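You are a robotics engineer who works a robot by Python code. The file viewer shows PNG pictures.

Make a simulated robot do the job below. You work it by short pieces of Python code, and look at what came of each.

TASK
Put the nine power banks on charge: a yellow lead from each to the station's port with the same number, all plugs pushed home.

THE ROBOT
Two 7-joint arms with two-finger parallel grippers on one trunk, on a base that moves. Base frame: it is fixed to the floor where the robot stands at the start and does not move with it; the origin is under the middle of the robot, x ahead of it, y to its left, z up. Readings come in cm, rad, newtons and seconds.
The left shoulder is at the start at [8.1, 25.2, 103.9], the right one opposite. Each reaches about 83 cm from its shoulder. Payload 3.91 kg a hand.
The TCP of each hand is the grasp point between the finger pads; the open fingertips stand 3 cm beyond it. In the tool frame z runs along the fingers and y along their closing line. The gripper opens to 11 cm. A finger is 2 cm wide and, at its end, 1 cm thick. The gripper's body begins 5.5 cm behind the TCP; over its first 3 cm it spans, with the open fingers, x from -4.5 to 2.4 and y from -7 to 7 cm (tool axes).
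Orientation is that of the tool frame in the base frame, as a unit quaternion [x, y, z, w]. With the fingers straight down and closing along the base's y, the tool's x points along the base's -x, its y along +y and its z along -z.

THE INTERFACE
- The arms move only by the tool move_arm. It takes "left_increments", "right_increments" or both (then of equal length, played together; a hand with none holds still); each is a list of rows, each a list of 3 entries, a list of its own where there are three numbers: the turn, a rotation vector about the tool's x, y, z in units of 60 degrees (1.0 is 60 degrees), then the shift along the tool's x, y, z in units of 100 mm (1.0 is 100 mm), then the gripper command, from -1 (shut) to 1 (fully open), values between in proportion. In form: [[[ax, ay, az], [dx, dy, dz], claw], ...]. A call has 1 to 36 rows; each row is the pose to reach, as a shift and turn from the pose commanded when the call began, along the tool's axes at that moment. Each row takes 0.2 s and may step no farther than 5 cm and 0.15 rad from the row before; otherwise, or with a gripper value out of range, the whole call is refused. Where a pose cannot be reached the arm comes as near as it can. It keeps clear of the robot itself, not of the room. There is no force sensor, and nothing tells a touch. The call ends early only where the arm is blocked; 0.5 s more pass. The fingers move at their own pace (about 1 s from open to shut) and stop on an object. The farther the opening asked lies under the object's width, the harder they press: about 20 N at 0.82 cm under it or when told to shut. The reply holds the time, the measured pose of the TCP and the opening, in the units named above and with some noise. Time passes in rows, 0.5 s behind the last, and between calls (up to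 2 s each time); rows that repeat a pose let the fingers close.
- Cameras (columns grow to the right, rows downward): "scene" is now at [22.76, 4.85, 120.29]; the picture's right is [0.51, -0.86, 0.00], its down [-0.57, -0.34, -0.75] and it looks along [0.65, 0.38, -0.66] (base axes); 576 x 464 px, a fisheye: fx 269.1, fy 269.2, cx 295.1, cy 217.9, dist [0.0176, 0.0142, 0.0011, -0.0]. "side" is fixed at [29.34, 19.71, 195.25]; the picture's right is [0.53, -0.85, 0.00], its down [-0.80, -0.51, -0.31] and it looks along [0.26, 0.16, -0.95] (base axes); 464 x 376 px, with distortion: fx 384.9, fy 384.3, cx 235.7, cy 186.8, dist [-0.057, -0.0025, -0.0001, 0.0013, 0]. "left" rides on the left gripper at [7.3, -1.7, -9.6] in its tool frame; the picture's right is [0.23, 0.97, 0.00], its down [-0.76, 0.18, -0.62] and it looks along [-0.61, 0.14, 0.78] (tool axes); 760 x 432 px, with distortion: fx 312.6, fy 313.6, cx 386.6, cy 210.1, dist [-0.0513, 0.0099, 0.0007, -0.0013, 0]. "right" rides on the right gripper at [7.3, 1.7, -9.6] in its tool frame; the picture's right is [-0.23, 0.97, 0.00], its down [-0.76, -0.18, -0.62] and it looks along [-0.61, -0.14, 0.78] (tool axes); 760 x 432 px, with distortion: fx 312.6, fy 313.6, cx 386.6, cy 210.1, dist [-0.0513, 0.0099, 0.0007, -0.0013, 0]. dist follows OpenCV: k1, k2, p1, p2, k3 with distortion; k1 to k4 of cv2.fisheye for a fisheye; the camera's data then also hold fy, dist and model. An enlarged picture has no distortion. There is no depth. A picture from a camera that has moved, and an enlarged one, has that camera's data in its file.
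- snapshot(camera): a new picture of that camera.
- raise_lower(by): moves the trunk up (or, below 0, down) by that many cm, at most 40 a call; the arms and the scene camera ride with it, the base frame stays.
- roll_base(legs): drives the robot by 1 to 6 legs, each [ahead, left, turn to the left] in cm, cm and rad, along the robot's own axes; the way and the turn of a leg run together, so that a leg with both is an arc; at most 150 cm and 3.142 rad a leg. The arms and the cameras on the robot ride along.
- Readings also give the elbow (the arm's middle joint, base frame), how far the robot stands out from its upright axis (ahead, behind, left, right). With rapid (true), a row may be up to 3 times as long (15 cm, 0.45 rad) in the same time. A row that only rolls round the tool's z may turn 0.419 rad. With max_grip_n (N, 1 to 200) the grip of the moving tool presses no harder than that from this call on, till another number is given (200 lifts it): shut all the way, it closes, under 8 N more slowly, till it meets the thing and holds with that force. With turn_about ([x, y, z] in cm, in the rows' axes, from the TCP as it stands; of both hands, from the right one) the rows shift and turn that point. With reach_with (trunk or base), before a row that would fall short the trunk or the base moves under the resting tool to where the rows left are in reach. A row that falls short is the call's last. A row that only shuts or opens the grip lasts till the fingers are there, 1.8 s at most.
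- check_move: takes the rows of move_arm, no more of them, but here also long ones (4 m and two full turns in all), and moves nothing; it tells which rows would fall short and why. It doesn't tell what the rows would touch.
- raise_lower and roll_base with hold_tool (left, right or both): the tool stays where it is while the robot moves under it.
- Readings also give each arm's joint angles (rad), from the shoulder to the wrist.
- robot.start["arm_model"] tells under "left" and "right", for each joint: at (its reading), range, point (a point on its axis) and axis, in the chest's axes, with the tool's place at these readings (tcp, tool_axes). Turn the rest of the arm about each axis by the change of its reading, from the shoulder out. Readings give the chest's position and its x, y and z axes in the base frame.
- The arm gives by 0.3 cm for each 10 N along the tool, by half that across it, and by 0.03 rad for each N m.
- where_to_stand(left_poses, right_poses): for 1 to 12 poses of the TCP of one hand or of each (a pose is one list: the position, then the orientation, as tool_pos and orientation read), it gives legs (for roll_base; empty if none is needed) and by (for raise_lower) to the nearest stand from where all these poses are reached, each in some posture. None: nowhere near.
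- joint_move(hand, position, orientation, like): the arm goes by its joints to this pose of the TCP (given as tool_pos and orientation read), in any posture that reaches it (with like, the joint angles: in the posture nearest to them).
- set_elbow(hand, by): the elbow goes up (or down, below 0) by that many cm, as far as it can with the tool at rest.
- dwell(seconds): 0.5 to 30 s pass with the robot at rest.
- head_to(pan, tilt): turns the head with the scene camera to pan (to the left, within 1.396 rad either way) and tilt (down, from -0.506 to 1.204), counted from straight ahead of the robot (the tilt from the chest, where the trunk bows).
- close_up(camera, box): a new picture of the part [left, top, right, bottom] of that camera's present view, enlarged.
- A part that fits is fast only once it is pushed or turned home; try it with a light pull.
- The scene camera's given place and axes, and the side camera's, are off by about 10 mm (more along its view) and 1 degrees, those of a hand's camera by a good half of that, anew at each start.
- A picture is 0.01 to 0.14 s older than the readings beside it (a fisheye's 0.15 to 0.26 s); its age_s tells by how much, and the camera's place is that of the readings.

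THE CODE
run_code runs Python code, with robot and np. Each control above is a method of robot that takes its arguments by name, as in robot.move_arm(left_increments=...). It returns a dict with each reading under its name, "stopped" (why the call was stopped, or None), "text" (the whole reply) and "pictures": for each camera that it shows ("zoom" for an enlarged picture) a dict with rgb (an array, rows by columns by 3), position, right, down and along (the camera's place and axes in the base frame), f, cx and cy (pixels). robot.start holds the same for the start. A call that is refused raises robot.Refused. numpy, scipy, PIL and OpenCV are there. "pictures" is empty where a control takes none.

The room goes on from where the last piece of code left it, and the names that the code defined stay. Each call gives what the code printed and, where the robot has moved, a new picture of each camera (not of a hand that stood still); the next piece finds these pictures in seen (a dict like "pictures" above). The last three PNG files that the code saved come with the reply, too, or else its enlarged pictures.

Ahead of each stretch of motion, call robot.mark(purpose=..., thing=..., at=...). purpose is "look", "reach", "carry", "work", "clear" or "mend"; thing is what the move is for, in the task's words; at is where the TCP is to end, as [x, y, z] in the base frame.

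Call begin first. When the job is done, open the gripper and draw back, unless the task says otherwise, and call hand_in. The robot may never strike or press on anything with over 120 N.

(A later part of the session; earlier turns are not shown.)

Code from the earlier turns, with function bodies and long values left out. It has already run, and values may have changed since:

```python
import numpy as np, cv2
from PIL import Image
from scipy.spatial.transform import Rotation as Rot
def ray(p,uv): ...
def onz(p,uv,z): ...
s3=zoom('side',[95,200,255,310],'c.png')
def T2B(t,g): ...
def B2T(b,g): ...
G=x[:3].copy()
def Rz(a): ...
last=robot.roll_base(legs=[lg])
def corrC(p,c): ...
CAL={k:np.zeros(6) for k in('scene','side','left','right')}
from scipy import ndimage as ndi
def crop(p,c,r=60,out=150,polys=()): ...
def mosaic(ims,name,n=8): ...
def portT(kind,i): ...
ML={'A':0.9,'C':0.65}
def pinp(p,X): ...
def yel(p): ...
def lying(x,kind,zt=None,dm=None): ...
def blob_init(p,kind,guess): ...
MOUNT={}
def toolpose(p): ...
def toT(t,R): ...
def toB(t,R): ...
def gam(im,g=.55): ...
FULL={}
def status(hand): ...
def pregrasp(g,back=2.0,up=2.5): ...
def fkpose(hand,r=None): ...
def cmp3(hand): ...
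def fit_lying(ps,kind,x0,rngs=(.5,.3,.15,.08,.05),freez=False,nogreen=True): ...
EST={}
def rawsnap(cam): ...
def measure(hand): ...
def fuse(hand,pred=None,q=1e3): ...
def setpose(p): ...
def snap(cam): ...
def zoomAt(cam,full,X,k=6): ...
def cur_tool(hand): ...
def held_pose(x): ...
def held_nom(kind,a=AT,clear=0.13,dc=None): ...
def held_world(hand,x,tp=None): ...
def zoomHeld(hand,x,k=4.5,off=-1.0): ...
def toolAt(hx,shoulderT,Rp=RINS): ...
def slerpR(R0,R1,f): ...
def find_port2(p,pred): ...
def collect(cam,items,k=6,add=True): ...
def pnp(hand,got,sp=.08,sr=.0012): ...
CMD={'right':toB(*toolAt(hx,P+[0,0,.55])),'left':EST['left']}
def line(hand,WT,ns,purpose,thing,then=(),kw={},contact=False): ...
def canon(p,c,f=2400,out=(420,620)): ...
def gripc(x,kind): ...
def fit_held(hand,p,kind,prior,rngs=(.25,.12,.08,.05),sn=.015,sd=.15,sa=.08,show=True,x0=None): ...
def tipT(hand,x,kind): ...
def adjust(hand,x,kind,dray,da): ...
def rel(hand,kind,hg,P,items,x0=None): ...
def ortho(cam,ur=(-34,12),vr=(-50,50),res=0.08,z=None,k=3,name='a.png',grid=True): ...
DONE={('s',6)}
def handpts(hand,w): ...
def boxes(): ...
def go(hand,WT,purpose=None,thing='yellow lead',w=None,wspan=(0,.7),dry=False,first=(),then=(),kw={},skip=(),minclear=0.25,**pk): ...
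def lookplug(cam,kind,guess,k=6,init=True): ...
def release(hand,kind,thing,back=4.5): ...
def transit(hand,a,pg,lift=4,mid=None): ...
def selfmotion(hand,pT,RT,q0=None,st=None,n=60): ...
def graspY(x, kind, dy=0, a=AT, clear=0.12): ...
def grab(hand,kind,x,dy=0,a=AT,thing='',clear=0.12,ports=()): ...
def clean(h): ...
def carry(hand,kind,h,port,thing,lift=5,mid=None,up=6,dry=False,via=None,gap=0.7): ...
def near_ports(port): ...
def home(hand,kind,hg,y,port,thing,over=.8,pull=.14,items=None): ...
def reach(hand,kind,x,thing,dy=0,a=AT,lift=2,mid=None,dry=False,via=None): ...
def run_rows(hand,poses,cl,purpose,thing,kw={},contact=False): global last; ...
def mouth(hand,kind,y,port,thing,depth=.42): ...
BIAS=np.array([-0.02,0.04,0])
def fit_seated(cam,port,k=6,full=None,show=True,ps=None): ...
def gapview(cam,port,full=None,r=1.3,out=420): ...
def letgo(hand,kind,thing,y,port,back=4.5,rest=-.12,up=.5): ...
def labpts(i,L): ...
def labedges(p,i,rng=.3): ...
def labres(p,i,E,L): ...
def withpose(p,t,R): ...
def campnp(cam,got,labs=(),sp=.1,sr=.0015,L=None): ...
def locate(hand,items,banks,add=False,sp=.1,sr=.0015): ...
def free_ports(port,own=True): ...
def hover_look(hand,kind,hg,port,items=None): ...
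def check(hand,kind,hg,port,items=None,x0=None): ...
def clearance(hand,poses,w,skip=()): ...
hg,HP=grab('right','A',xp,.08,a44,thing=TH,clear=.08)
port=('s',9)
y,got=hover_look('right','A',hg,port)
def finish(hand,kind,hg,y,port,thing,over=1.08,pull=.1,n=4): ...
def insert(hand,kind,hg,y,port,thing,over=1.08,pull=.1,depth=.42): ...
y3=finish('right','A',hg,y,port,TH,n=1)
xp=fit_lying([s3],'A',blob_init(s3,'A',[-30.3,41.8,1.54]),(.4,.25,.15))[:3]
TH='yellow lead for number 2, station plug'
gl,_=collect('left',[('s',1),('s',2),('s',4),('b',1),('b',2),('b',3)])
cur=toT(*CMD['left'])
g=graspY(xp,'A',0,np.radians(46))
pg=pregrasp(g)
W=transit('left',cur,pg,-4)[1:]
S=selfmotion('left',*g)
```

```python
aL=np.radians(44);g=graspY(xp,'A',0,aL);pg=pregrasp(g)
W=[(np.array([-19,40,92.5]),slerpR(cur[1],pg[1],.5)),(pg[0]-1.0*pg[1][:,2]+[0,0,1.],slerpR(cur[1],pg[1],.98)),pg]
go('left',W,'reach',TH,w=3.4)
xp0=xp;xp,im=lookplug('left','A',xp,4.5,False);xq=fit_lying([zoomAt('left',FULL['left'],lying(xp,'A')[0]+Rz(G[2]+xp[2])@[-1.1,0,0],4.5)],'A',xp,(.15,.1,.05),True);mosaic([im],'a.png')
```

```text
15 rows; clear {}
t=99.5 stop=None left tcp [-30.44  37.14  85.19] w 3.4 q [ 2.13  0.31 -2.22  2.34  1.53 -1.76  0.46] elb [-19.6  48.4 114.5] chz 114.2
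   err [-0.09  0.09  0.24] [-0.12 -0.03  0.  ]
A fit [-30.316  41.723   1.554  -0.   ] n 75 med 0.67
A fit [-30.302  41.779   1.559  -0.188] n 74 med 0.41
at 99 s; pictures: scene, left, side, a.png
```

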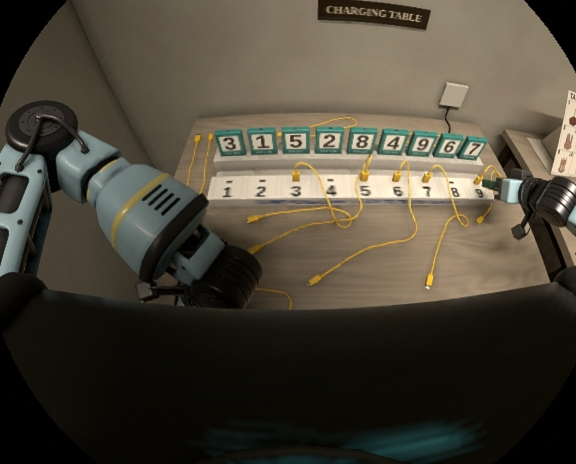

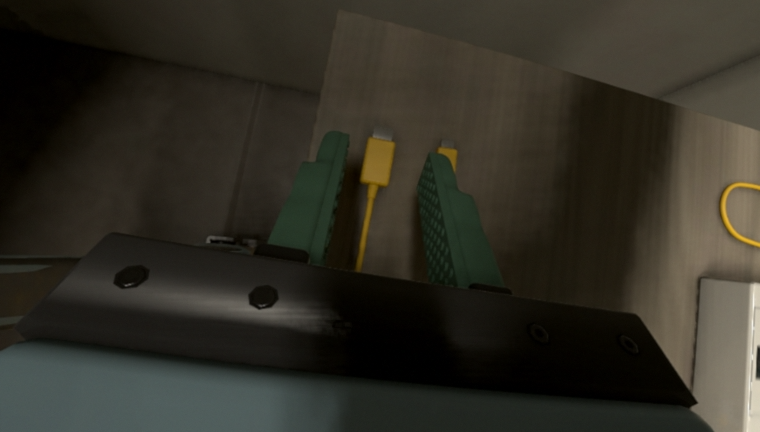

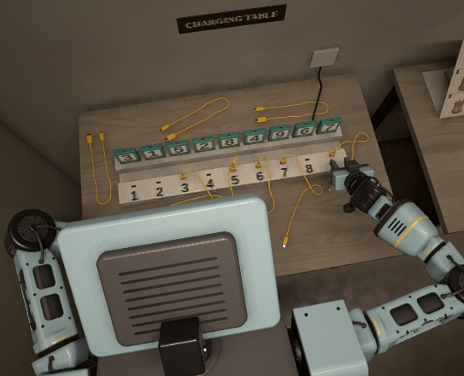

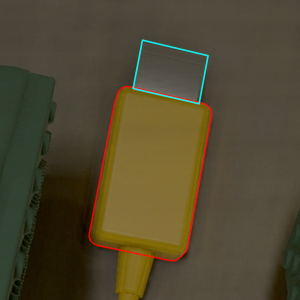

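```python
hg,HP=grab('left','A',xp,0,aL,thing=TH,clear=.06)
assert 1.55<last['left_width']<1.66
port=('s',2);hov=toolAt(clean(hg),portT(*port)+[0,0,1.6]);t0,R0=toT(*CMD['left']);R1=hov[1]
via=[(t0+[0.5,-2,5],slerpR(R0,R1,.08)),(np.array([-19,24,89.5]),slerpR(R0,R1,.55)),(np.array([-8,21,90.5]),slerpR(R0,R1,.92))]
carry('left','A',hg,port,TH,via=via)
y,got=hover_look('left','A',hg,port)
```

```text
6 rows; clear {}
t=101.4 stop=None left tcp [-30.6   38.47  80.89] w 1.6 q [ 2.05  0.32 -2.31  2.29  1.4  -1.72  0.45] elb [-20.   48.7 111.7] chz 114.2
   err [-0.18  0.02 -0.03] [-0.09 -0.03  0.16]
A held [ 0.64 -0.02  4.07 44.03  0.17  0.07] sd [0.01 0.01 0.02 0.23] slip [ 0.05  0.02 -0.01] n 42 med 0.43
height over table -0.04 tilt -0.1
19 rows; clear {'hand-station': 3.2}
t=105.7 stop=None left tcp [-2.67 24.08 86.35] w 1.6 q [ 1.96  0.46 -1.91  1.92  0.53 -1.3   1.76] elb [-21.1  52.6 109.8] chz 114.22
   err [-0.13  0.02  0.01] [0.25 0.04 0.02]
loc ['s1', 's2', 's4'] [(1, 20), (2, 13), (3, 31), (4, 34)] d [ 0.04  0.07 -0.01] [-0.04  0.05  0.08] med 0.24 p90 0.65
A held [ 0.62 -0.02  4.1  44.62 -0.46 -0.2 ] sd [0.01 0.01 0.02 0.77] slip [ 0.01  0.02 -0.01] n 41 med 0.17
shoulder-port [-0.04  0.1   1.6 ] tip [-0.03  0.11  0.7 ] dir [0.49 0.68] twist 0.3
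at 106 s; pictures: scene, left, side, a.png
```

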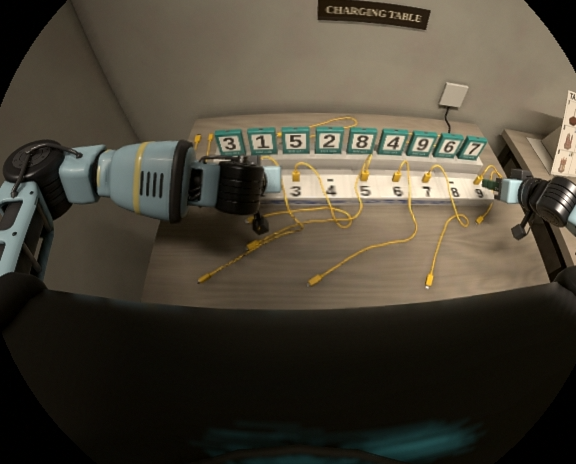

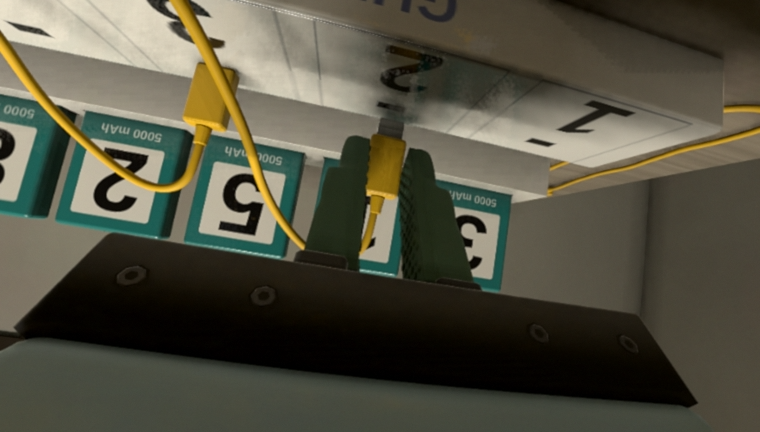

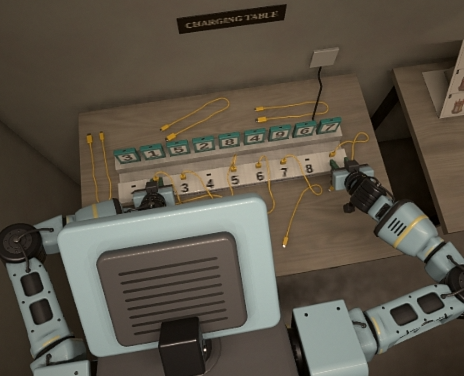

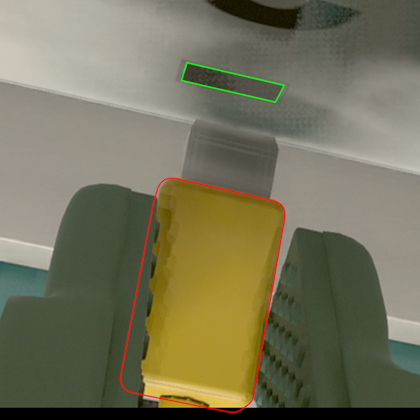

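```python
BIASES={'right':np.array([-0.02,0.035,0]),'left':np.array([-0.02,-0.01,0])};BIAS=BIASES['left']
y3=insert('left','A',hg,y,port,TH)
```

```text
t=106.7 stop=None left tcp [-2.59 23.8  85.26] w 1.6 q [ 1.94  0.45 -1.92  1.89  0.51 -1.27  1.77] elb [-21.7  52.3 109.6] chz 114.77
   err [-0.03 -0.11  0.21] [-0.29 -0.21  0.07]
loc ['s1', 's4'] [(1, 16), (2, 12), (3, 22), (4, 29)] d [ 0.07  0.05 -0.03] [-0.04  0.03  0.06] med 0.29 p90 0.6
A held [ 0.65 -0.03  4.07 43.63 -0.29  0.15] sd [0.02 0.01 0.03 1.04] slip [-0.    0.02 -0.01] n 41 med 0.22
shoulder-port [-0.01 -0.09  0.66] tip [-0.02 -0.09 -0.24] dir [-0.83 -0.01]
STOP at mouth
at 107 s; pictures: scene, left, side, a.png
```

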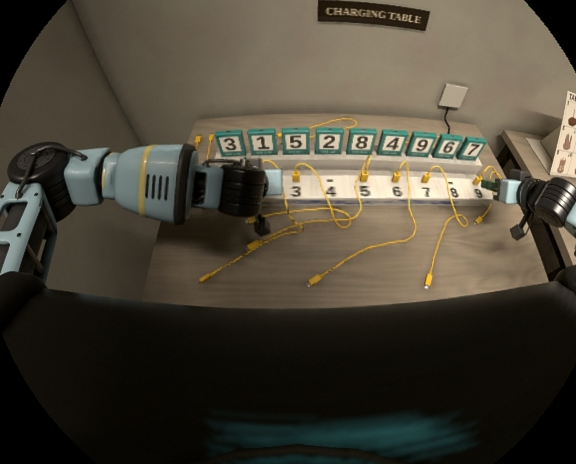

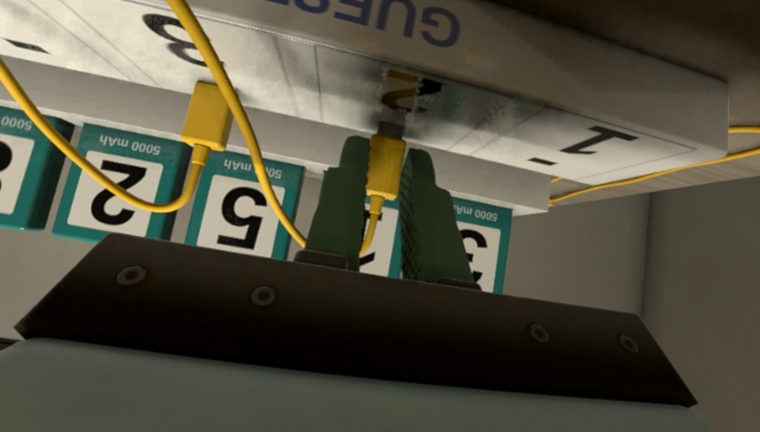

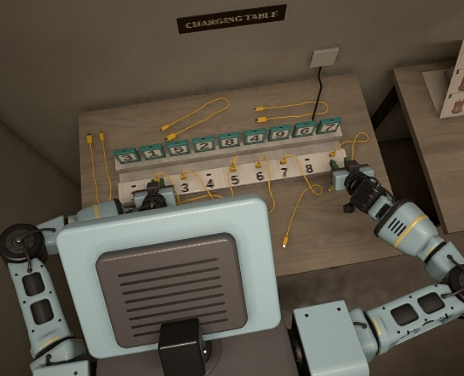

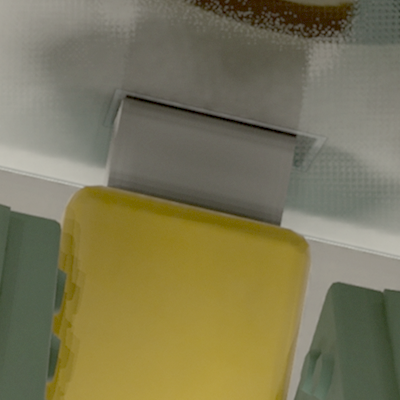

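```python
BIAS=BIASES['left']+[0,.06,0]
y3=finish('left','A',hg,y,port,TH)
```

```text
t=107.7 stop=None left tcp [-2.64 23.97 84.59] w 1.6 q [ 1.91  0.45 -1.93  1.88  0.46 -1.27  1.78] elb [-21.4  52.3 108.9] chz 114.58
   err [-0.06 -0.04  0.94] [-0.39 -1.54  0.19]
loc ['s1', 's4'] [(1, 14), (2, 10), (3, 23), (4, 29)] d [ 0.02 -0.03  0.05] [-0.07  0.14  0.05] med 0.29 p90 0.55
A held [ 0.65 -0.03  4.05 43.39 -0.25 -0.1 ] sd [0.02 0.01 0.03 1.03] slip [-0.01  0.02 -0.  ] n 43 med 0.31
shoulder-port [-0.03 -0.04 -0.02] tip [-0.03 -0.05 -0.92] dir [ 0.16 -0.1 ]
t=108.5 stop=None left tcp [-2.41 23.95 84.6 ] w 1.6 q [ 1.92  0.45 -1.92  1.88  0.49 -1.27  1.77] elb [-21.5  52.3 108.9] chz 114.61
   err [ 0.04 -0.11 -0.14] [-0.23 -0.3   0.15]
loc ['s1', 's4'] [(1, 14), (2, 10), (3, 20), (4, 27)] d [-0.    0.03  0.  ] [-0.04  0.03  0.08] med 0.34 p90 0.58
A held [ 0.65 -0.04  4.05 43.28 -0.13 -0.01] sd [0.02 0.01 0.03 1.04] slip [-0.01  0.02  0.  ] n 43 med 0.3
shoulder-port [-0.03 -0.05 -0.01] tip [-0.05 -0.05 -0.91] dir [-1.1 -0.1]
at 108 s; pictures: scene, left, side, a.png
```

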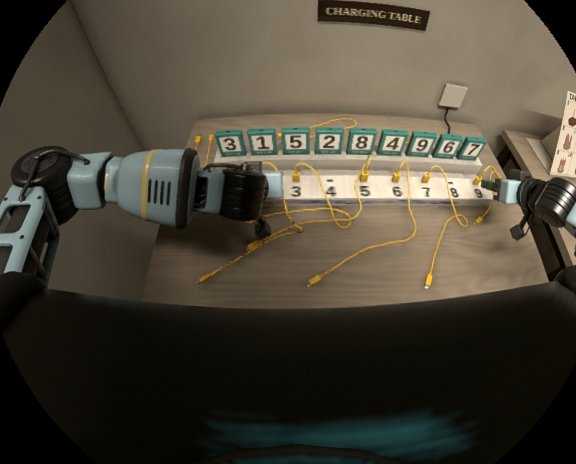

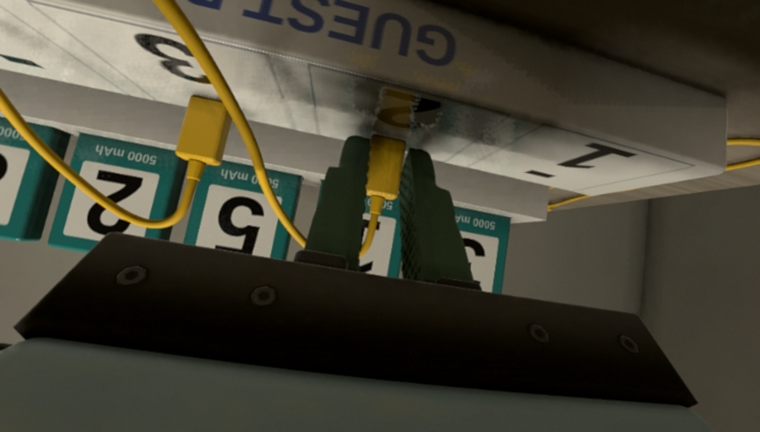

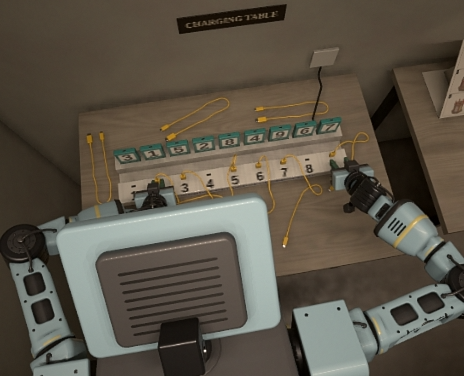

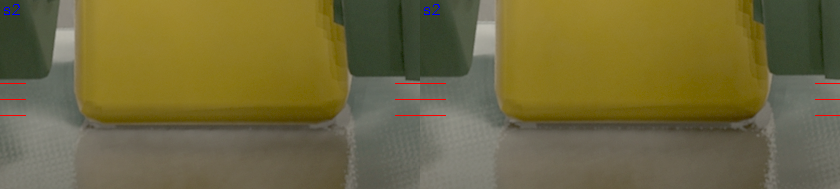

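```python
a=letgo('left','A',TH,y3,port)
locate('left',[('s',1),('s',4)],range(1,5),add=True);mosaic([gapview('left',('s',i)) for i in(2,3)],'a.png')
xp,im=lookplug('side','A',[21,45.8,.06]);xcF,im2=lookplug('side','C',[21.5,41.6,.06])
TH='yellow lead for number 1, station plug'
def viaR(R0,R1,f,sign):
    # turn from R0 to R1 the way whose turn about the vertical has this sign
    rv=Rot.from_matrix(R1@R0.T).as_rotvec();an=np.linalg.norm(rv)
    if rv[2]*sign<0: rv=rv/an*(an-2*np.pi)
    return Rot.from_rotvec(f*rv).as_matrix()@R0
cur=toT(*CMD['left']);g=graspY(xp,'A',0);pg=pregrasp(g)
W=[(np.array([-7,32,92.]),viaR(cur[1],pg[1],.3,-1)),(np.array([3,43,93.]),viaR(cur[1],pg[1],.7,-1)),(pg[0]-1.5*pg[1][:,2]+[0,0,1.5],viaR(cur[1],pg[1],.98,-1)),pg]
go('left',W+[g],dry=True,skip=('table',),ws=.145)
```

```text
t=110.3 stop=None left tcp [-5.72 24.04 88.27] w 3.42 q [ 1.97  0.49 -1.9   2.05  0.51 -1.38  1.8 ] elb [-21.7  53.6 110.5] chz 114.57
   err [ 0.11 -0.05  0.09] [-0.22  0.07 -0.41]
loc ['s1'] [(1, 9), (2, 26), (3, 28), (4, 31)] d [-0.02  0.05 -0.07] [-0.04 -0.04  0.04] med 0.06 p90 0.2
A fit [21.668 46.389  0.098 -0.   ] n 82 med 0.62
C fit [21.992 42.168  0.093 -0.   ] n 81 med 0.53
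25 rows; clear {'hand-rack': 2.8, 'hand-banks': 2.9}
every row is in reach
[-5.9 24.6 88.3] True [ 1.99  0.5  -1.92  2.07  0.52 -1.39  1.76] elb [-22.  54. 111.] wr [-20.  25. 101.]
[-6.6 29.2 90.6] True [ 2.19  0.6  -2.08  2.17  0.6  -1.29  1.28] elb [-23.  57. 117.] wr [-20.  29. 104.]
[-5.1 34.1 92.2] True [ 2.39  0.66 -2.27  2.17  0.65 -1.12  0.72] elb [-26.  59. 122.] wr [-19.  34. 106.]
[-0.5 39.2 92.7] True [ 2.54  0.64 -2.48  2.03  0.68 -0.88  0.14] elb [-27.  59. 125.] wr [-14.  38. 106.]
[ 5.1 43.4 92. ] True [ 2.53  0.61 -2.57  1.8   0.71 -0.68 -0.5 ] elb [-26.  58. 125.] wr [ -9.  42. 105.]
[13.4 45.3 88.1] True [ 2.34  0.47 -2.57  1.38  0.81 -0.47 -1.17] elb [-22.  54. 120.] wr [ -1.  44. 101.]
[18.2 46.1 80.8] True [ 2.06  0.32 -2.57  0.92  0.97 -0.29 -1.53] elb [-20.  49. 112.] wr [ 4. 45. 94.]
at 110 s; pictures: scene, left, side, a.png
```

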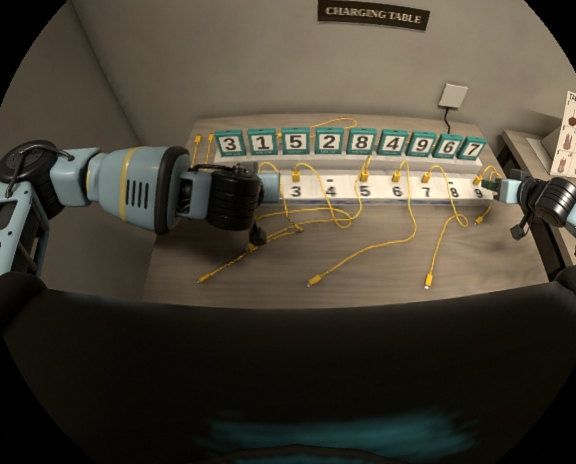

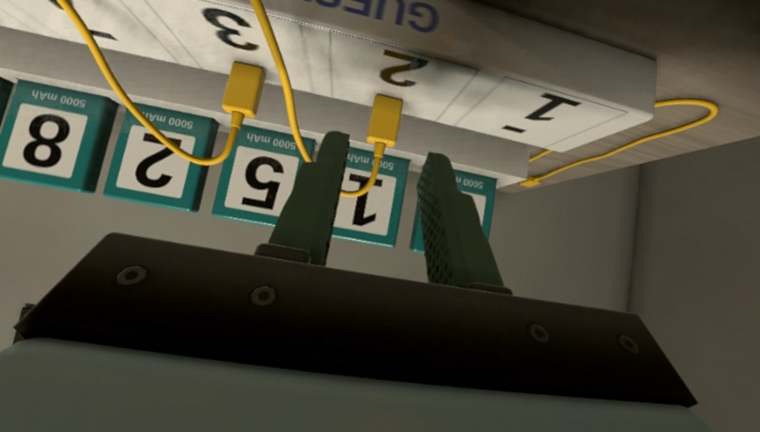

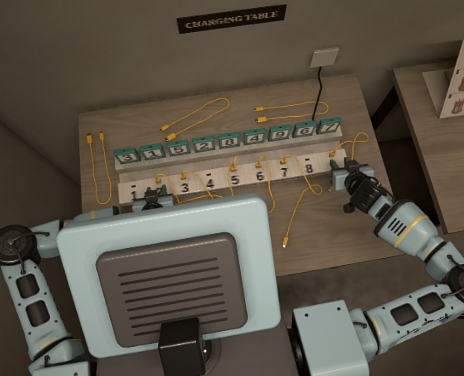

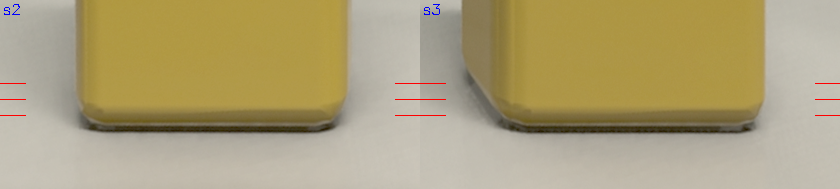

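```python
aL=np.radians(46);g=graspY(xp,'A',0,aL);pg=pregrasp(g)
W=[(np.array([-7,32,91.]),viaR(cur[1],pg[1],.3,-1)),(np.array([3,43.5,92.]),viaR(cur[1],pg[1],.7,-1)),(pg[0]-1.5*pg[1][:,2]+[0,0,1.5],viaR(cur[1],pg[1],.98,-1)),pg]
go('left',W,'reach',TH,ws=.145)
xp0=xp;xp,im=lookplug('left','A',xp,4.5,False)
assert np.abs(xp-xp0).max()<.5
hg,HP=grab('left','A',xp,0,aL,thing=TH,clear=.08)
```

```text
24 rows; clear {'hand-rack': 3.7, 'hand-banks': 3.1}
t=115.6 stop=None left tcp [17.05 45.74 84.76] w 3.42 q [ 2.04  0.52 -2.14  1.09  0.97 -0.54 -1.9 ] elb [-22.1  54.7 111.9] chz 114.42
   err [ 0.17 -0.15 -0.14] [ 0.05  0.03 -0.01]
A fit [21.521 46.459  0.081 -0.   ] n 77 med 0.42
6 rows; clear {'hand-rack': 3.1}
t=117.4 stop=None left tcp [18.27 46.11 80.82] w 1.58 q [ 1.94  0.44 -2.14  0.9   1.05 -0.44 -2.  ] elb [-21.4  52.4 108.7] chz 114.4
   err [ 0.07 -0.09 -0.06] [-0.06  0.18  0.08]
A held [ 0.55 -0.    4.02 45.99 -0.44 -0.17] sd [0.01 0.01 0.02 0.23] slip [-0.07  0.02  0.05] n 38 med 0.39
height over table -0.0 tilt -0.1
at 117 s; pictures: scene, left, side, a.png
```

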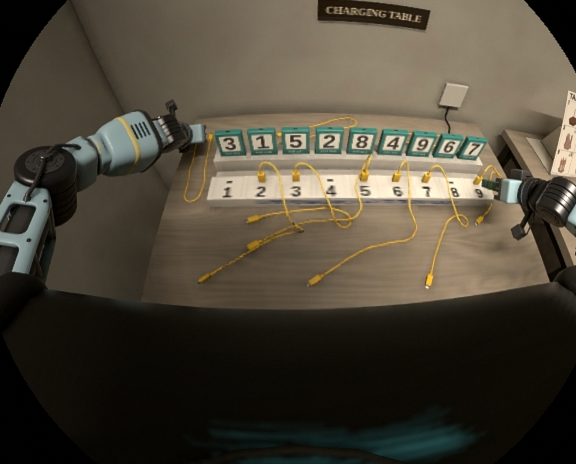

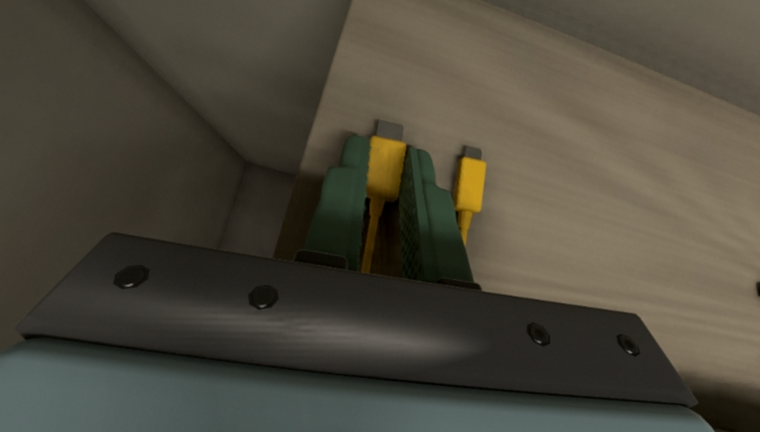

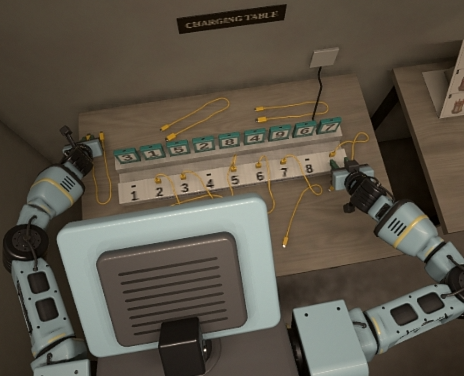

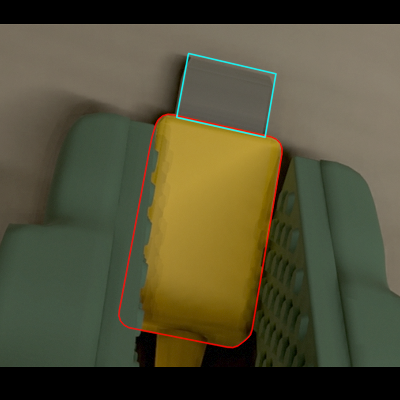

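```python
def carry(hand,kind,h,port,thing,via,sign=0,dry=False,gap=0.7,**kw):
    # via: list of (position, fraction of the turn)
    P=portT(*port);hov=toolAt(clean(h),P+[0,0,ML[kind]+gap]);t0,R0=toT(*CMD[hand]);R1=hov[1];Rf=lambda f:viaR(R0,R1,f,sign) if sign else slerpR(R0,R1,f)
    W=[(np.array(p,float),Rf(f)) for p,f in via]+[(hov[0]+[-.3,0,3.2],Rf(.995)),(hov[0]+[0,0,1.2],R1),hov]
    go(hand,W,'carry',thing,skip=('table',),dry=dry,ease=(1.5,3.5),**kw)
port=('s',1);t0,R0=toT(*CMD['left'])
carry('left','A',hg,port,TH,[(t0+[-1.5,0,5],.05),([8,44.5,91],.45),([-1,39.5,91],.88)],sign=1,ws=.145)
y,got=hover_look('left','A',hg,port)
```

```text
25 rows; clear {'hand-station': 3.2, 'hand-rack': 3.0, 'hand-banks': 3.0}
t=122.7 stop=None left tcp [-2.25 31.99 86.23] w 1.59 q [ 1.55  0.72 -1.41  1.99  0.42 -1.33  1.33] elb [-28.3  60.3 101.2] chz 114.43
   err [ 0.13  0.01 -0.02] [ 0.11 -0.16 -0.06]
loc [] [(1, 12), (2, 36), (3, 33)] d [ 0.09  0.04 -0.04] [-0.02 -0.01  0.05] med 0.05 p90 0.09
A held [ 0.55 -0.    4.03 46.09 -0.87 -0.17] sd [0.01 0.   0.02 0.68] slip [ 0.01  0.01 -0.01] n 42 med 0.14
shoulder-port [0.22 0.05 1.54] tip [0.22 0.06 0.64] dir [0.22 0.94] twist 0.2
at 123 s; pictures: scene, left, side, a.png
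```

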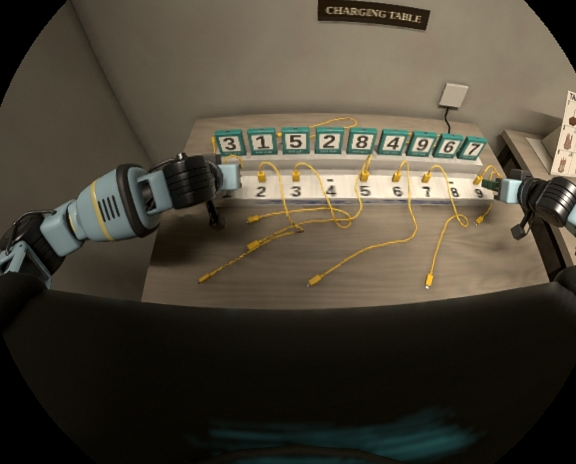

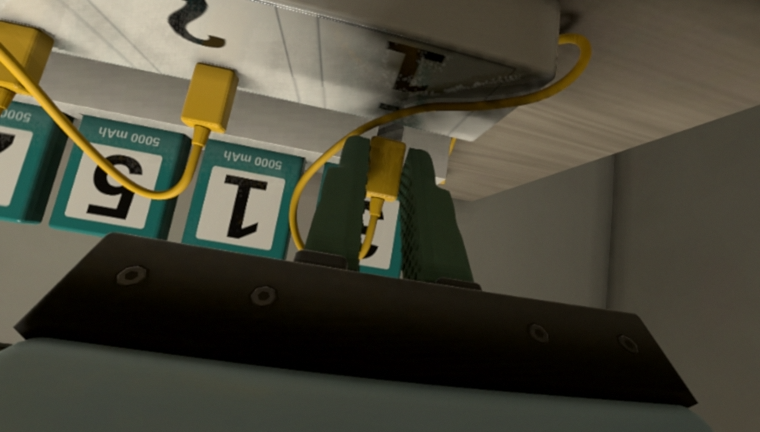

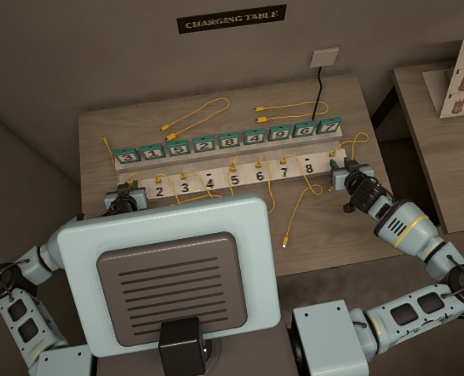

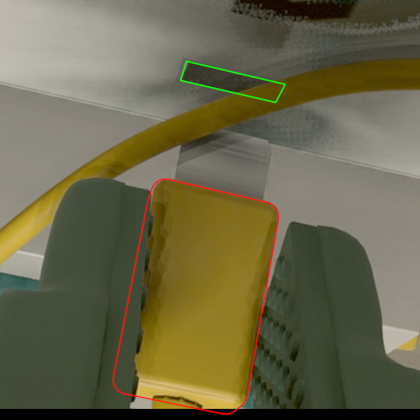

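```python
P=portT(*port);q=zoomAt('left',FULL['left'],T2B(P+[0,0,.7],G),3.2)
def cable_width(p,uv,ang):
    Y=yel(p)[0];out=[]
    best=None
    for da in np.linspace(-.5,.5,21):
        n=np.array([np.cos(ang+da),np.sin(ang+da)]);s=np.arange(-40,40,.25);xy=uv+s[:,None]*n;v=ndi.map_coordinates(yel(p)[1],[xy[:,1],xy[:,0]],order=1);m=v>.42;lab,_=ndi.label(m);j=lab[len(s)//2]
        if j==0:continue
        w=(lab==j).sum()*.25
        if best is None or w<best[0]:best=(w,uv+s[lab==j].mean()*n)
    return best
b=cable_width(HP,pinp(HP,held_world('left',hg,toolpose(HP))[0]+held_world('left',hg,toolpose(HP))[1]@[-4.3,0,0])[0],0);dd=np.linalg.norm(MOUNT['left'][0]-(held_pose(hg)[0]+held_pose(hg)[1]@[-4.3,0,0]))
print(b,dd,b and b[0]/HP['f']*dd)
Image.fromarray(gam(q['rgb'],.55)).save('a.png');_=ortho('side',(-8,28),(22,50),.05,k=6,name='b.png')
```

```text
None 14.454049990715491 None
at 123 s; pictures: a.png, b.png
```

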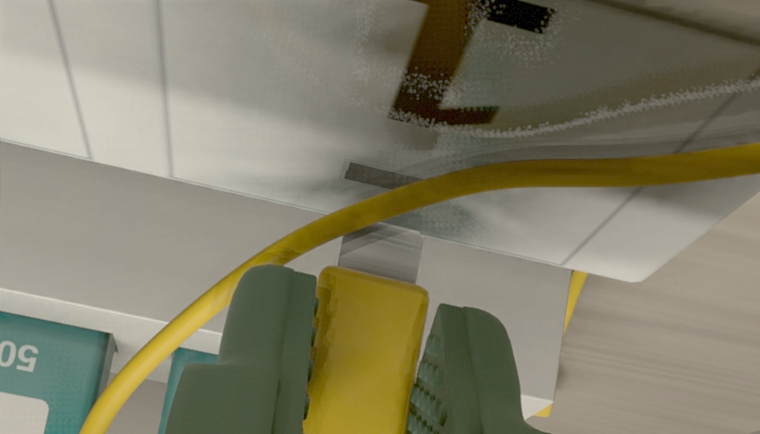

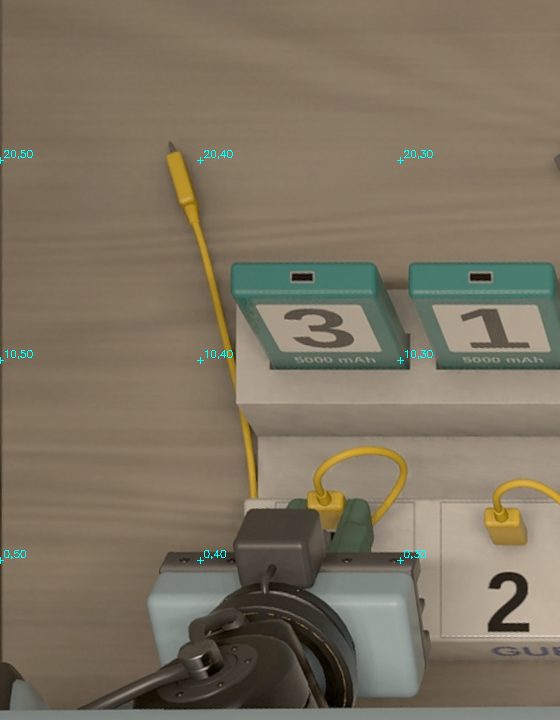

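```python
CMD['left']=EST['left'];h=clean(y);BIAS=BIASES['left']+[0,.04,0];lo=toolAt(h,P+[0,0,ML['A']+.17]);hov=toolAt(h,P+[0,0,ML['A']+.3])
line('left',[(lo[0]+[-.4,0,0],lo[1]),(lo[0]+[-2.8,0,0],lo[1]),(hov[0]+[-.4,0,0],lo[1]),hov],[1,2,2,2],'mend',TH)
y,got=hover_look('left','A',hg,port)
q=zoomAt('left',FULL['left'],T2B(P+[0,0,.7],G),2.6);Image.fromarray(gam(q['rgb'],.55)).save('a.png')
```

```text
t=124.4 stop=None left tcp [-2.38 31.91 85.9 ] w 1.59 q [ 1.54  0.72 -1.41  1.99  0.43 -1.33  1.33] elb [-28.3  60.  101.3] chz 114.39
   err [ 0.03 -0.03 -0.01] [-0.26  0.02 -0.13]
loc [] [(1, 12), (2, 36), (3, 34)] d [-0.07  0.02 -0.04] [-0.04 -0.02  0.01] med 0.04 p90 0.1
A held [ 0.56 -0.01  4.01 45.66 -0.75 -0.03] sd [0.01 0.   0.02 0.73] slip [ 0.    0.02 -0.  ] n 42 med 0.28
shoulder-port [-0.06 -0.03  1.16] tip [-0.07 -0.02  0.26] dir [-0.46  0.5 ] twist -0.1
at 126 s; pictures: scene, left, side, a.png
```

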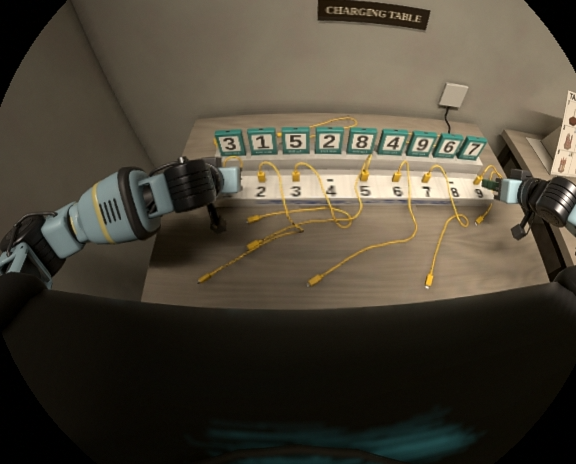

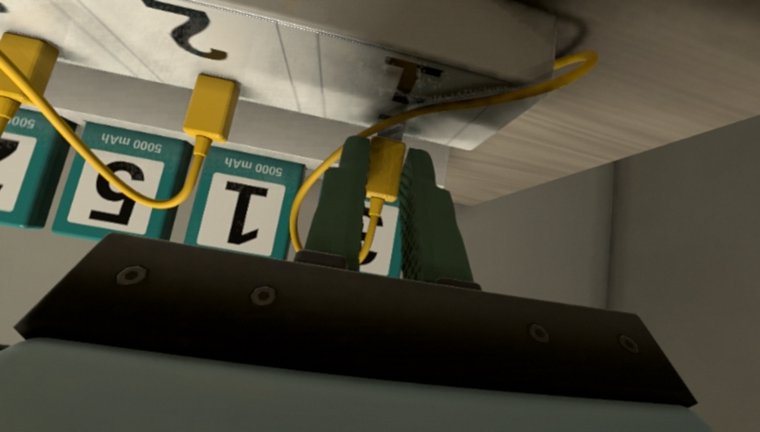

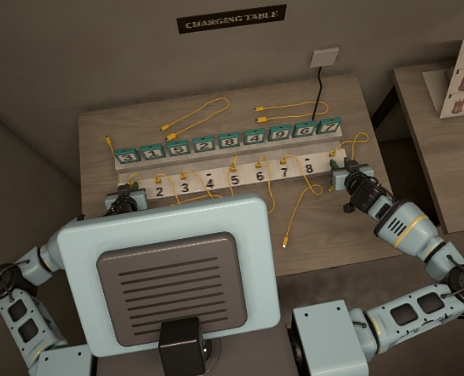

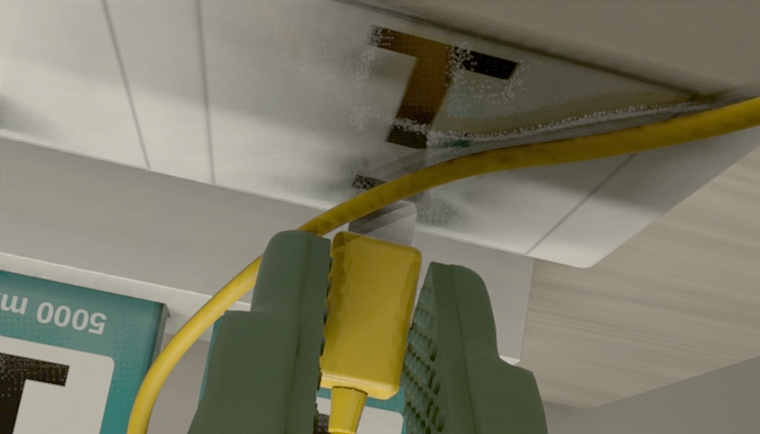

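```python
def cable_w(p,uv,L=45):
    im=cv2.GaussianBlur(p['rgb'].astype(np.float32),(0,0),.6);best=None;uv=np.array(uv,float);S=(im[...,0]+im[...,1])/2;Yr=(S-im[...,2])/(S+im[...,2]+4)
    for an in np.linspace(0,np.pi,60,endpoint=False):
        n=np.array([np.cos(an),np.sin(an)]);t=np.array([-n[1],n[0]]);s=np.arange(-L,L,.2);ws=[]
        for o in(-6,-3,0,3,6):
            xy=uv+o*t+s[:,None]*n;b=ndi.map_coordinates(im[...,2],[xy[:,1],xy[:,0]],order=1);v=ndi.map_coordinates(Yr,[xy[:,1],xy[:,0]],order=1);lab,_=ndi.label(v>.45);j=lab[len(s)//2]
            if j==0:ws=None;break
            ws.append(((lab==j).sum()*.2,s[lab==j].mean()))
        if ws is None:continue
        w,c=np.mean(ws,0)
        if best is None or w<best[0]:best=(w,uv+c*n)
    return best
def cable3d(p,uv,D=0.35):
    b=cable_w(p,uv)
    if b is None:return None
    c=corrC(p,CAL[p['cam']]);d=ray(c,b[1])[0];return b[0],B2T(c['position']+d*(D*p['f']/b[0])/(d@c['along']),G)[0]
t,R=held_world('left',y);qq=zoomAt('left',FULL['left'],t+R@[-4,0,0],4);uv=pinp(qq,t+R@[-4.2,0,-.03])[0];b=cable_w(qq,uv);c=corrC(qq,CAL['left']);D=b[0]/qq['f']*((t+R@[-4.2,0,0]-c['position'])@c['along']);print('dia',D)
for uv in((318,226),(345,211),(390,191),(430,176),(500,161),(600,147),(225,297)):
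    r=cable3d(q,uv,D);print(uv,None if r is None else (round(r[0],1),r[1]-P))
mosaic([crop(qq,b[1],80,200)],'a.png')
```

```text
dia 0.3337572067596111
(318, 226) (np.float64(18.1), array([-0.05, -1.14,  1.05]))
(345, 211) (np.float64(19.8), array([-1.34, -0.76,  1.21]))
(390, 191) (np.float64(21.2), array([-2.36, -0.19,  1.14]))
(430, 176) (np.float64(20.8), array([-2.24,  0.42,  0.69]))
(500, 161) (np.float64(22.6), array([-3.38,  1.22,  0.73]))
(600, 147) (np.float64(25.2), array([-4.74,  2.19,  0.94]))
(225, 297) (np.float64(17.8), array([ 0.61, -2.58,  2.55]))
at 127 s; pictures: a.png
```

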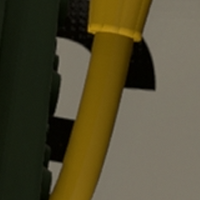

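```python
mouth('left','A',y,port,TH);y2,d=check('left','A',hg,port)
q=zoomAt('left',FULL['left'],T2B(P+[0,0,.7],G),3.6);Image.fromarray(gam(q['rgb'],.55)).save('a.png')
```

```text
t=127.4 stop=None left tcp [-2.5  31.94 85.38] w 1.59 q [ 1.53  0.72 -1.42  1.99  0.39 -1.32  1.34] elb [-28.6  59.8 100.6] chz 114.4
   err [-0.08 -0.08  0.25] [ 0.3  -0.5  -0.08]
loc [] [(1, 12), (2, 27), (3, 28)] d [ 0.03  0.04 -0.07] [-0.02  0.02  0.03] med 0.03 p90 0.09
A held [ 0.54 -0.01  4.03 46.36 -0.58 -0.08] sd [0.01 0.   0.02 0.79] slip [-0.    0.01 -0.01] n 36 med 0.18
shoulder-port [-0.01  0.    0.67] tip [ 0.01  0.01 -0.23] dir [1.16 0.88]
at 127 s; pictures: scene, left, side, a.png
```

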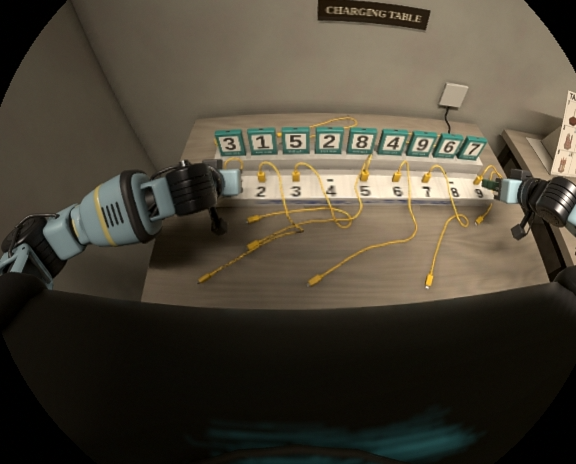

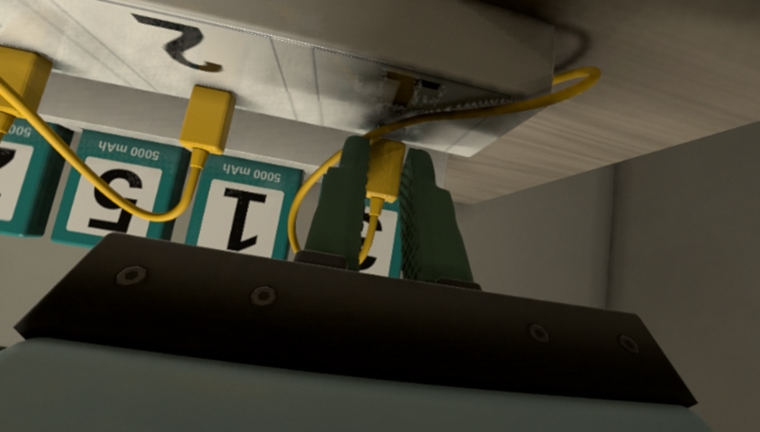

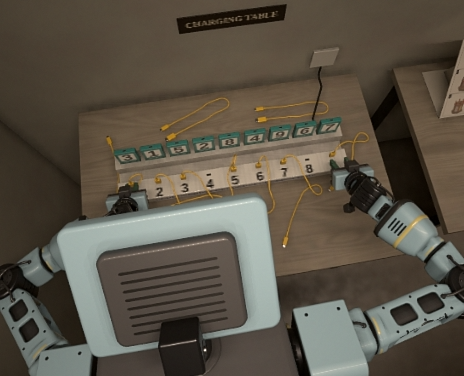

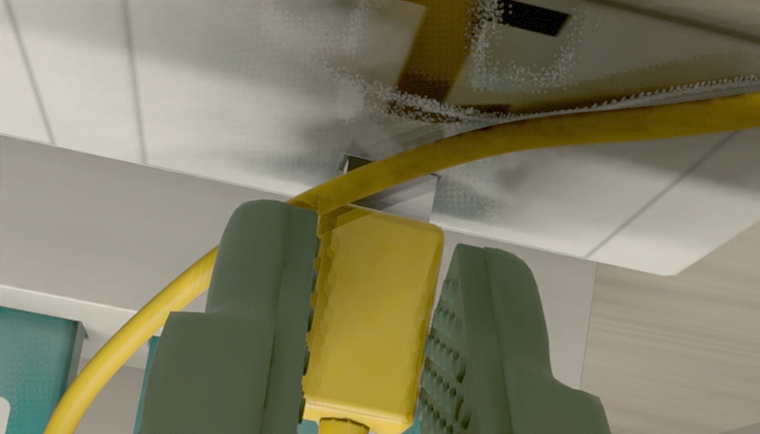

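```python
y3=finish('left','A',hg,y,port,TH)
```

```text
t=128.5 stop=None left tcp [-2.62 31.95 84.6 ] w 1.59 q [ 1.51  0.71 -1.42  1.98  0.35 -1.31  1.35] elb [-28.8  59.8  99.8] chz 114.53
   err [-0.12 -0.08  1.09] [ 0.17 -1.44  0.  ]
loc [] [(1, 11), (2, 25), (3, 27)] d [ 0.04  0.02 -0.1 ] [-0.    0.05  0.04] med 0.04 p90 0.1
A held [ 0.54 -0.02  4.01 45.93 -0.32  0.02] sd [0.02 0.01 0.02 0.87] slip [-0.01  0.02 -0.  ] n 32 med 0.24
shoulder-port [-0.01 -0.03 -0.02] tip [ 0.02 -0.02 -0.92] dir [1.67 0.52]
t=129.2 stop=None left tcp [-2.41 31.92 84.71] w 1.58 q [ 1.53  0.72 -1.44  1.98  0.38 -1.31  1.35] elb [-28.5  60.  100.8] chz 114.33
   err [ 0.02 -0.12 -0.06] [ 0.24 -0.14 -0.14]
loc [] [(1, 11), (2, 25), (3, 25)] d [-0.03  0.07 -0.05] [0.01 0.02 0.04] med 0.05 p90 0.12
A held [ 0.55 -0.04  4.   45.64 -0.08  0.11] sd [0.02 0.01 0.02 0.95] slip [-0.02  0.02  0.  ] n 31 med 0.24
shoulder-port [-0.03 -0.03  0.  ] tip [-0.03 -0.03 -0.9 ] dir [0.1  0.33]
at 129 s; pictures: scene, left, side, a.png
```

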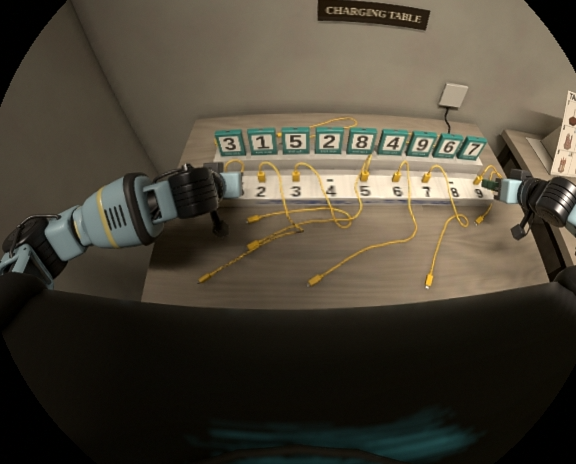

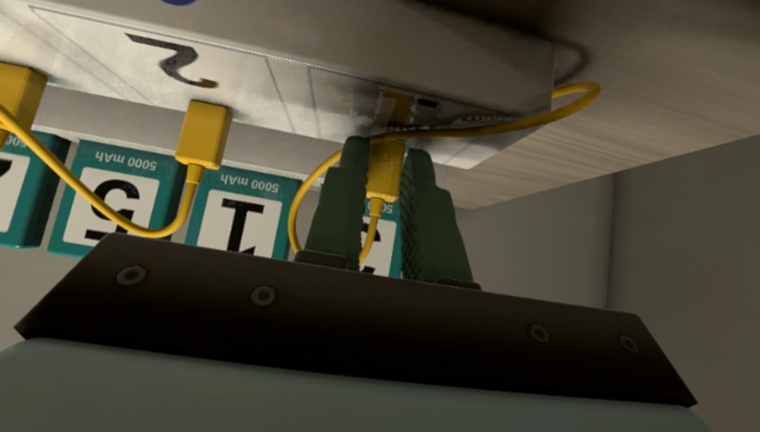

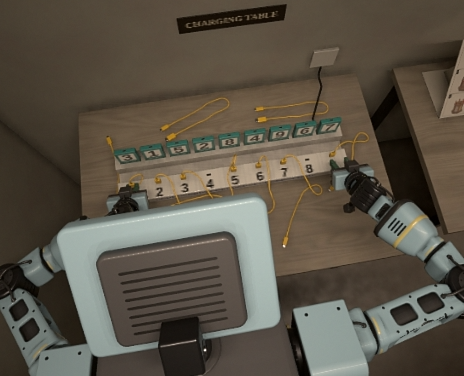

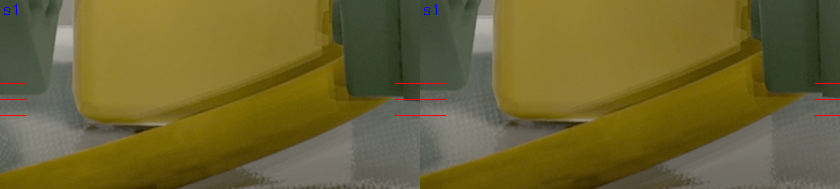

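```python
a=letgo('left','A',TH,y3,port)
locate('left',[],range(1,4));g1=gapview('left',('s',1))
X=T2B([20,41,78.6],G);p1=zoomAt('side',snap('side'),X,8);p2=zoomAt('scene',snap('scene'),X,8)
mosaic([gam(crop(p,pinp(p,X)[0],90,420),.6) for p in(p1,p2)],'a.png');mosaic([g1],'b.png')
```

```text
t=131.1 stop=None left tcp [-5.7  32.02 88.27] w 3.4 q [ 1.55  0.76 -1.4   2.14  0.43 -1.44  1.36] elb [-29.1  61.2 101.7] chz 114.35
   err [-0.05 -0.11  0.  ] [ 0.21 -0.16 -0.13]
loc [] [(1, 26), (2, 27), (3, 31)] d [-0.07  0.02  0.01] [ 0.03  0.03 -0.01] med 0.05 p90 0.11
at 131 s; pictures: scene, left, side, a.png, b.png
```

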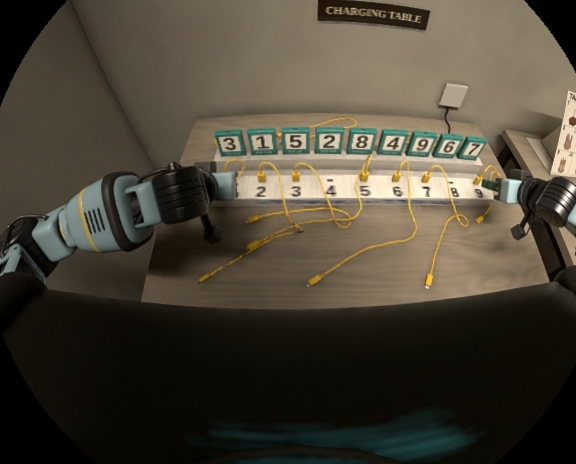

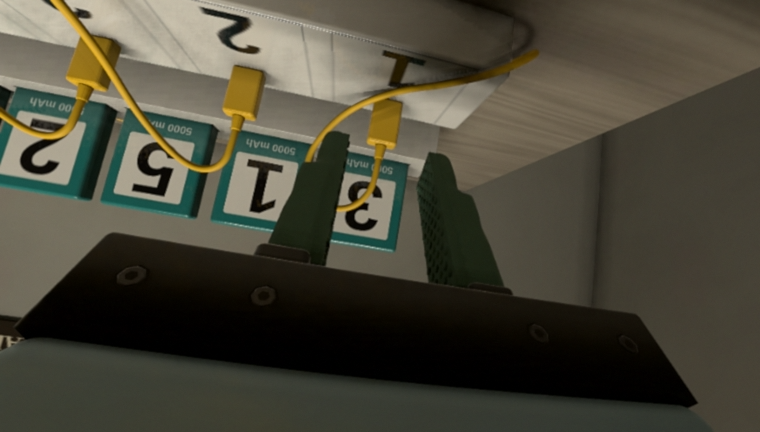

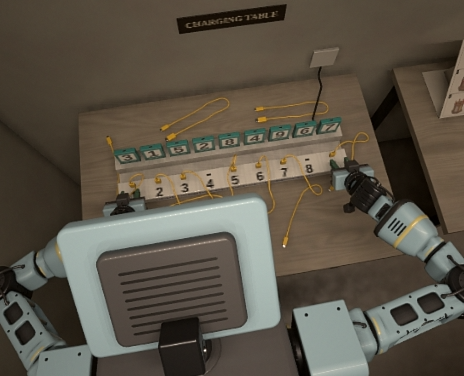

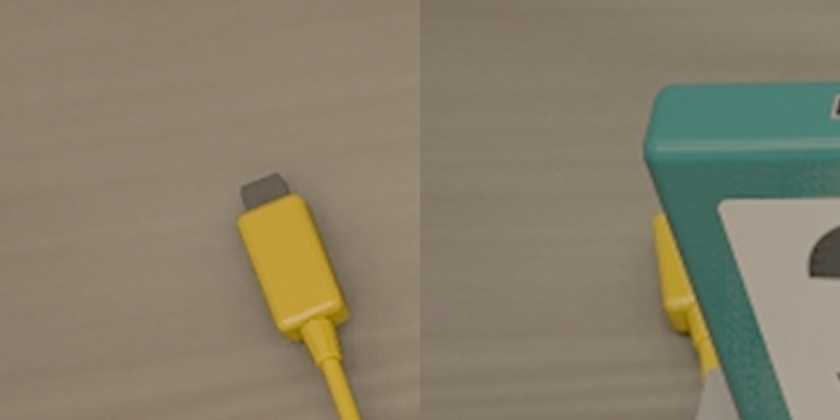

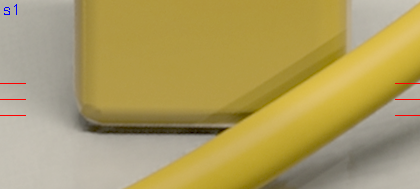

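```python
def handpts(hand,w):
    s=1 if hand=='right' else -1;hy_=max(6.4,w/2+1.6);L=[]
    for x in np.linspace(-4.5,2.4,6):
        for y in np.linspace(-hy_,hy_,9):
            for z in(-5.5,-7,-8.5):L.append((x,y,z,0))
    for x in np.linspace(-2.6,2.6,4):
        for y in np.linspace(-6.2,6.2,9):
            for z in(-9.5,-10.8,-12):L.append((x,y,z,0))
    for y in(w/2+.5,-w/2-.5):
        for z in(-5,-3,-1,1):L.append((0,y*1.1,z,1.0))
    L+=[(8.3,1.9*s,-10.8,2.6),(5,1.2*s,-12.5,1.5),(0,0,-14,4.5),(0,0,-19,5.2)]
    return np.array(L)
xc,im=lookplug('side','C',[19.8,41,.2]);mosaic([im],'a.png')
for a_ in(40,48):
    for dy in(0,-.2,-.3,-.4):
        g=graspY(xc,'C',dy,np.radians(a_));g=(g[0]+[0,.5,0],g[1]);print(a_,dy,round(xc[2]+dy,2),clearance('left',[toB(*g)]*3,3.6,('table',)))
print(B2T(onz(corrC(snap('side'),CAL['side']),[(113,152)],90.1),G))
```

```text
C fit [19.938 39.997  0.264 -0.   ] n 81 med 0.37
40 0 0.26 {'hand-rack': 0.0, 'hand-banks': -1.9}
40 -0.2 0.06 {'hand-rack': 0.0, 'hand-banks': -0.2}
40 -0.3 -0.04 {'hand-rack': 0.0, 'hand-banks': 0.0}
40 -0.4 -0.14 {'hand-rack': 0.0, 'hand-banks': 0.0}
48 0 0.26 {'hand-rack': 0.0, 'hand-banks': -2.6}
48 -0.2 0.06 {'hand-rack': 0.0, 'hand-banks': -0.3}
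48 -0.3 -0.04 {'hand-rack': 0.0, 'hand-banks': 0.0}
48 -0.4 -0.14 {'hand-rack': 0.0, 'hand-banks': 0.0}
[[ 8.68 35.41 90.1 ]]
at 131 s; pictures: a.png
```

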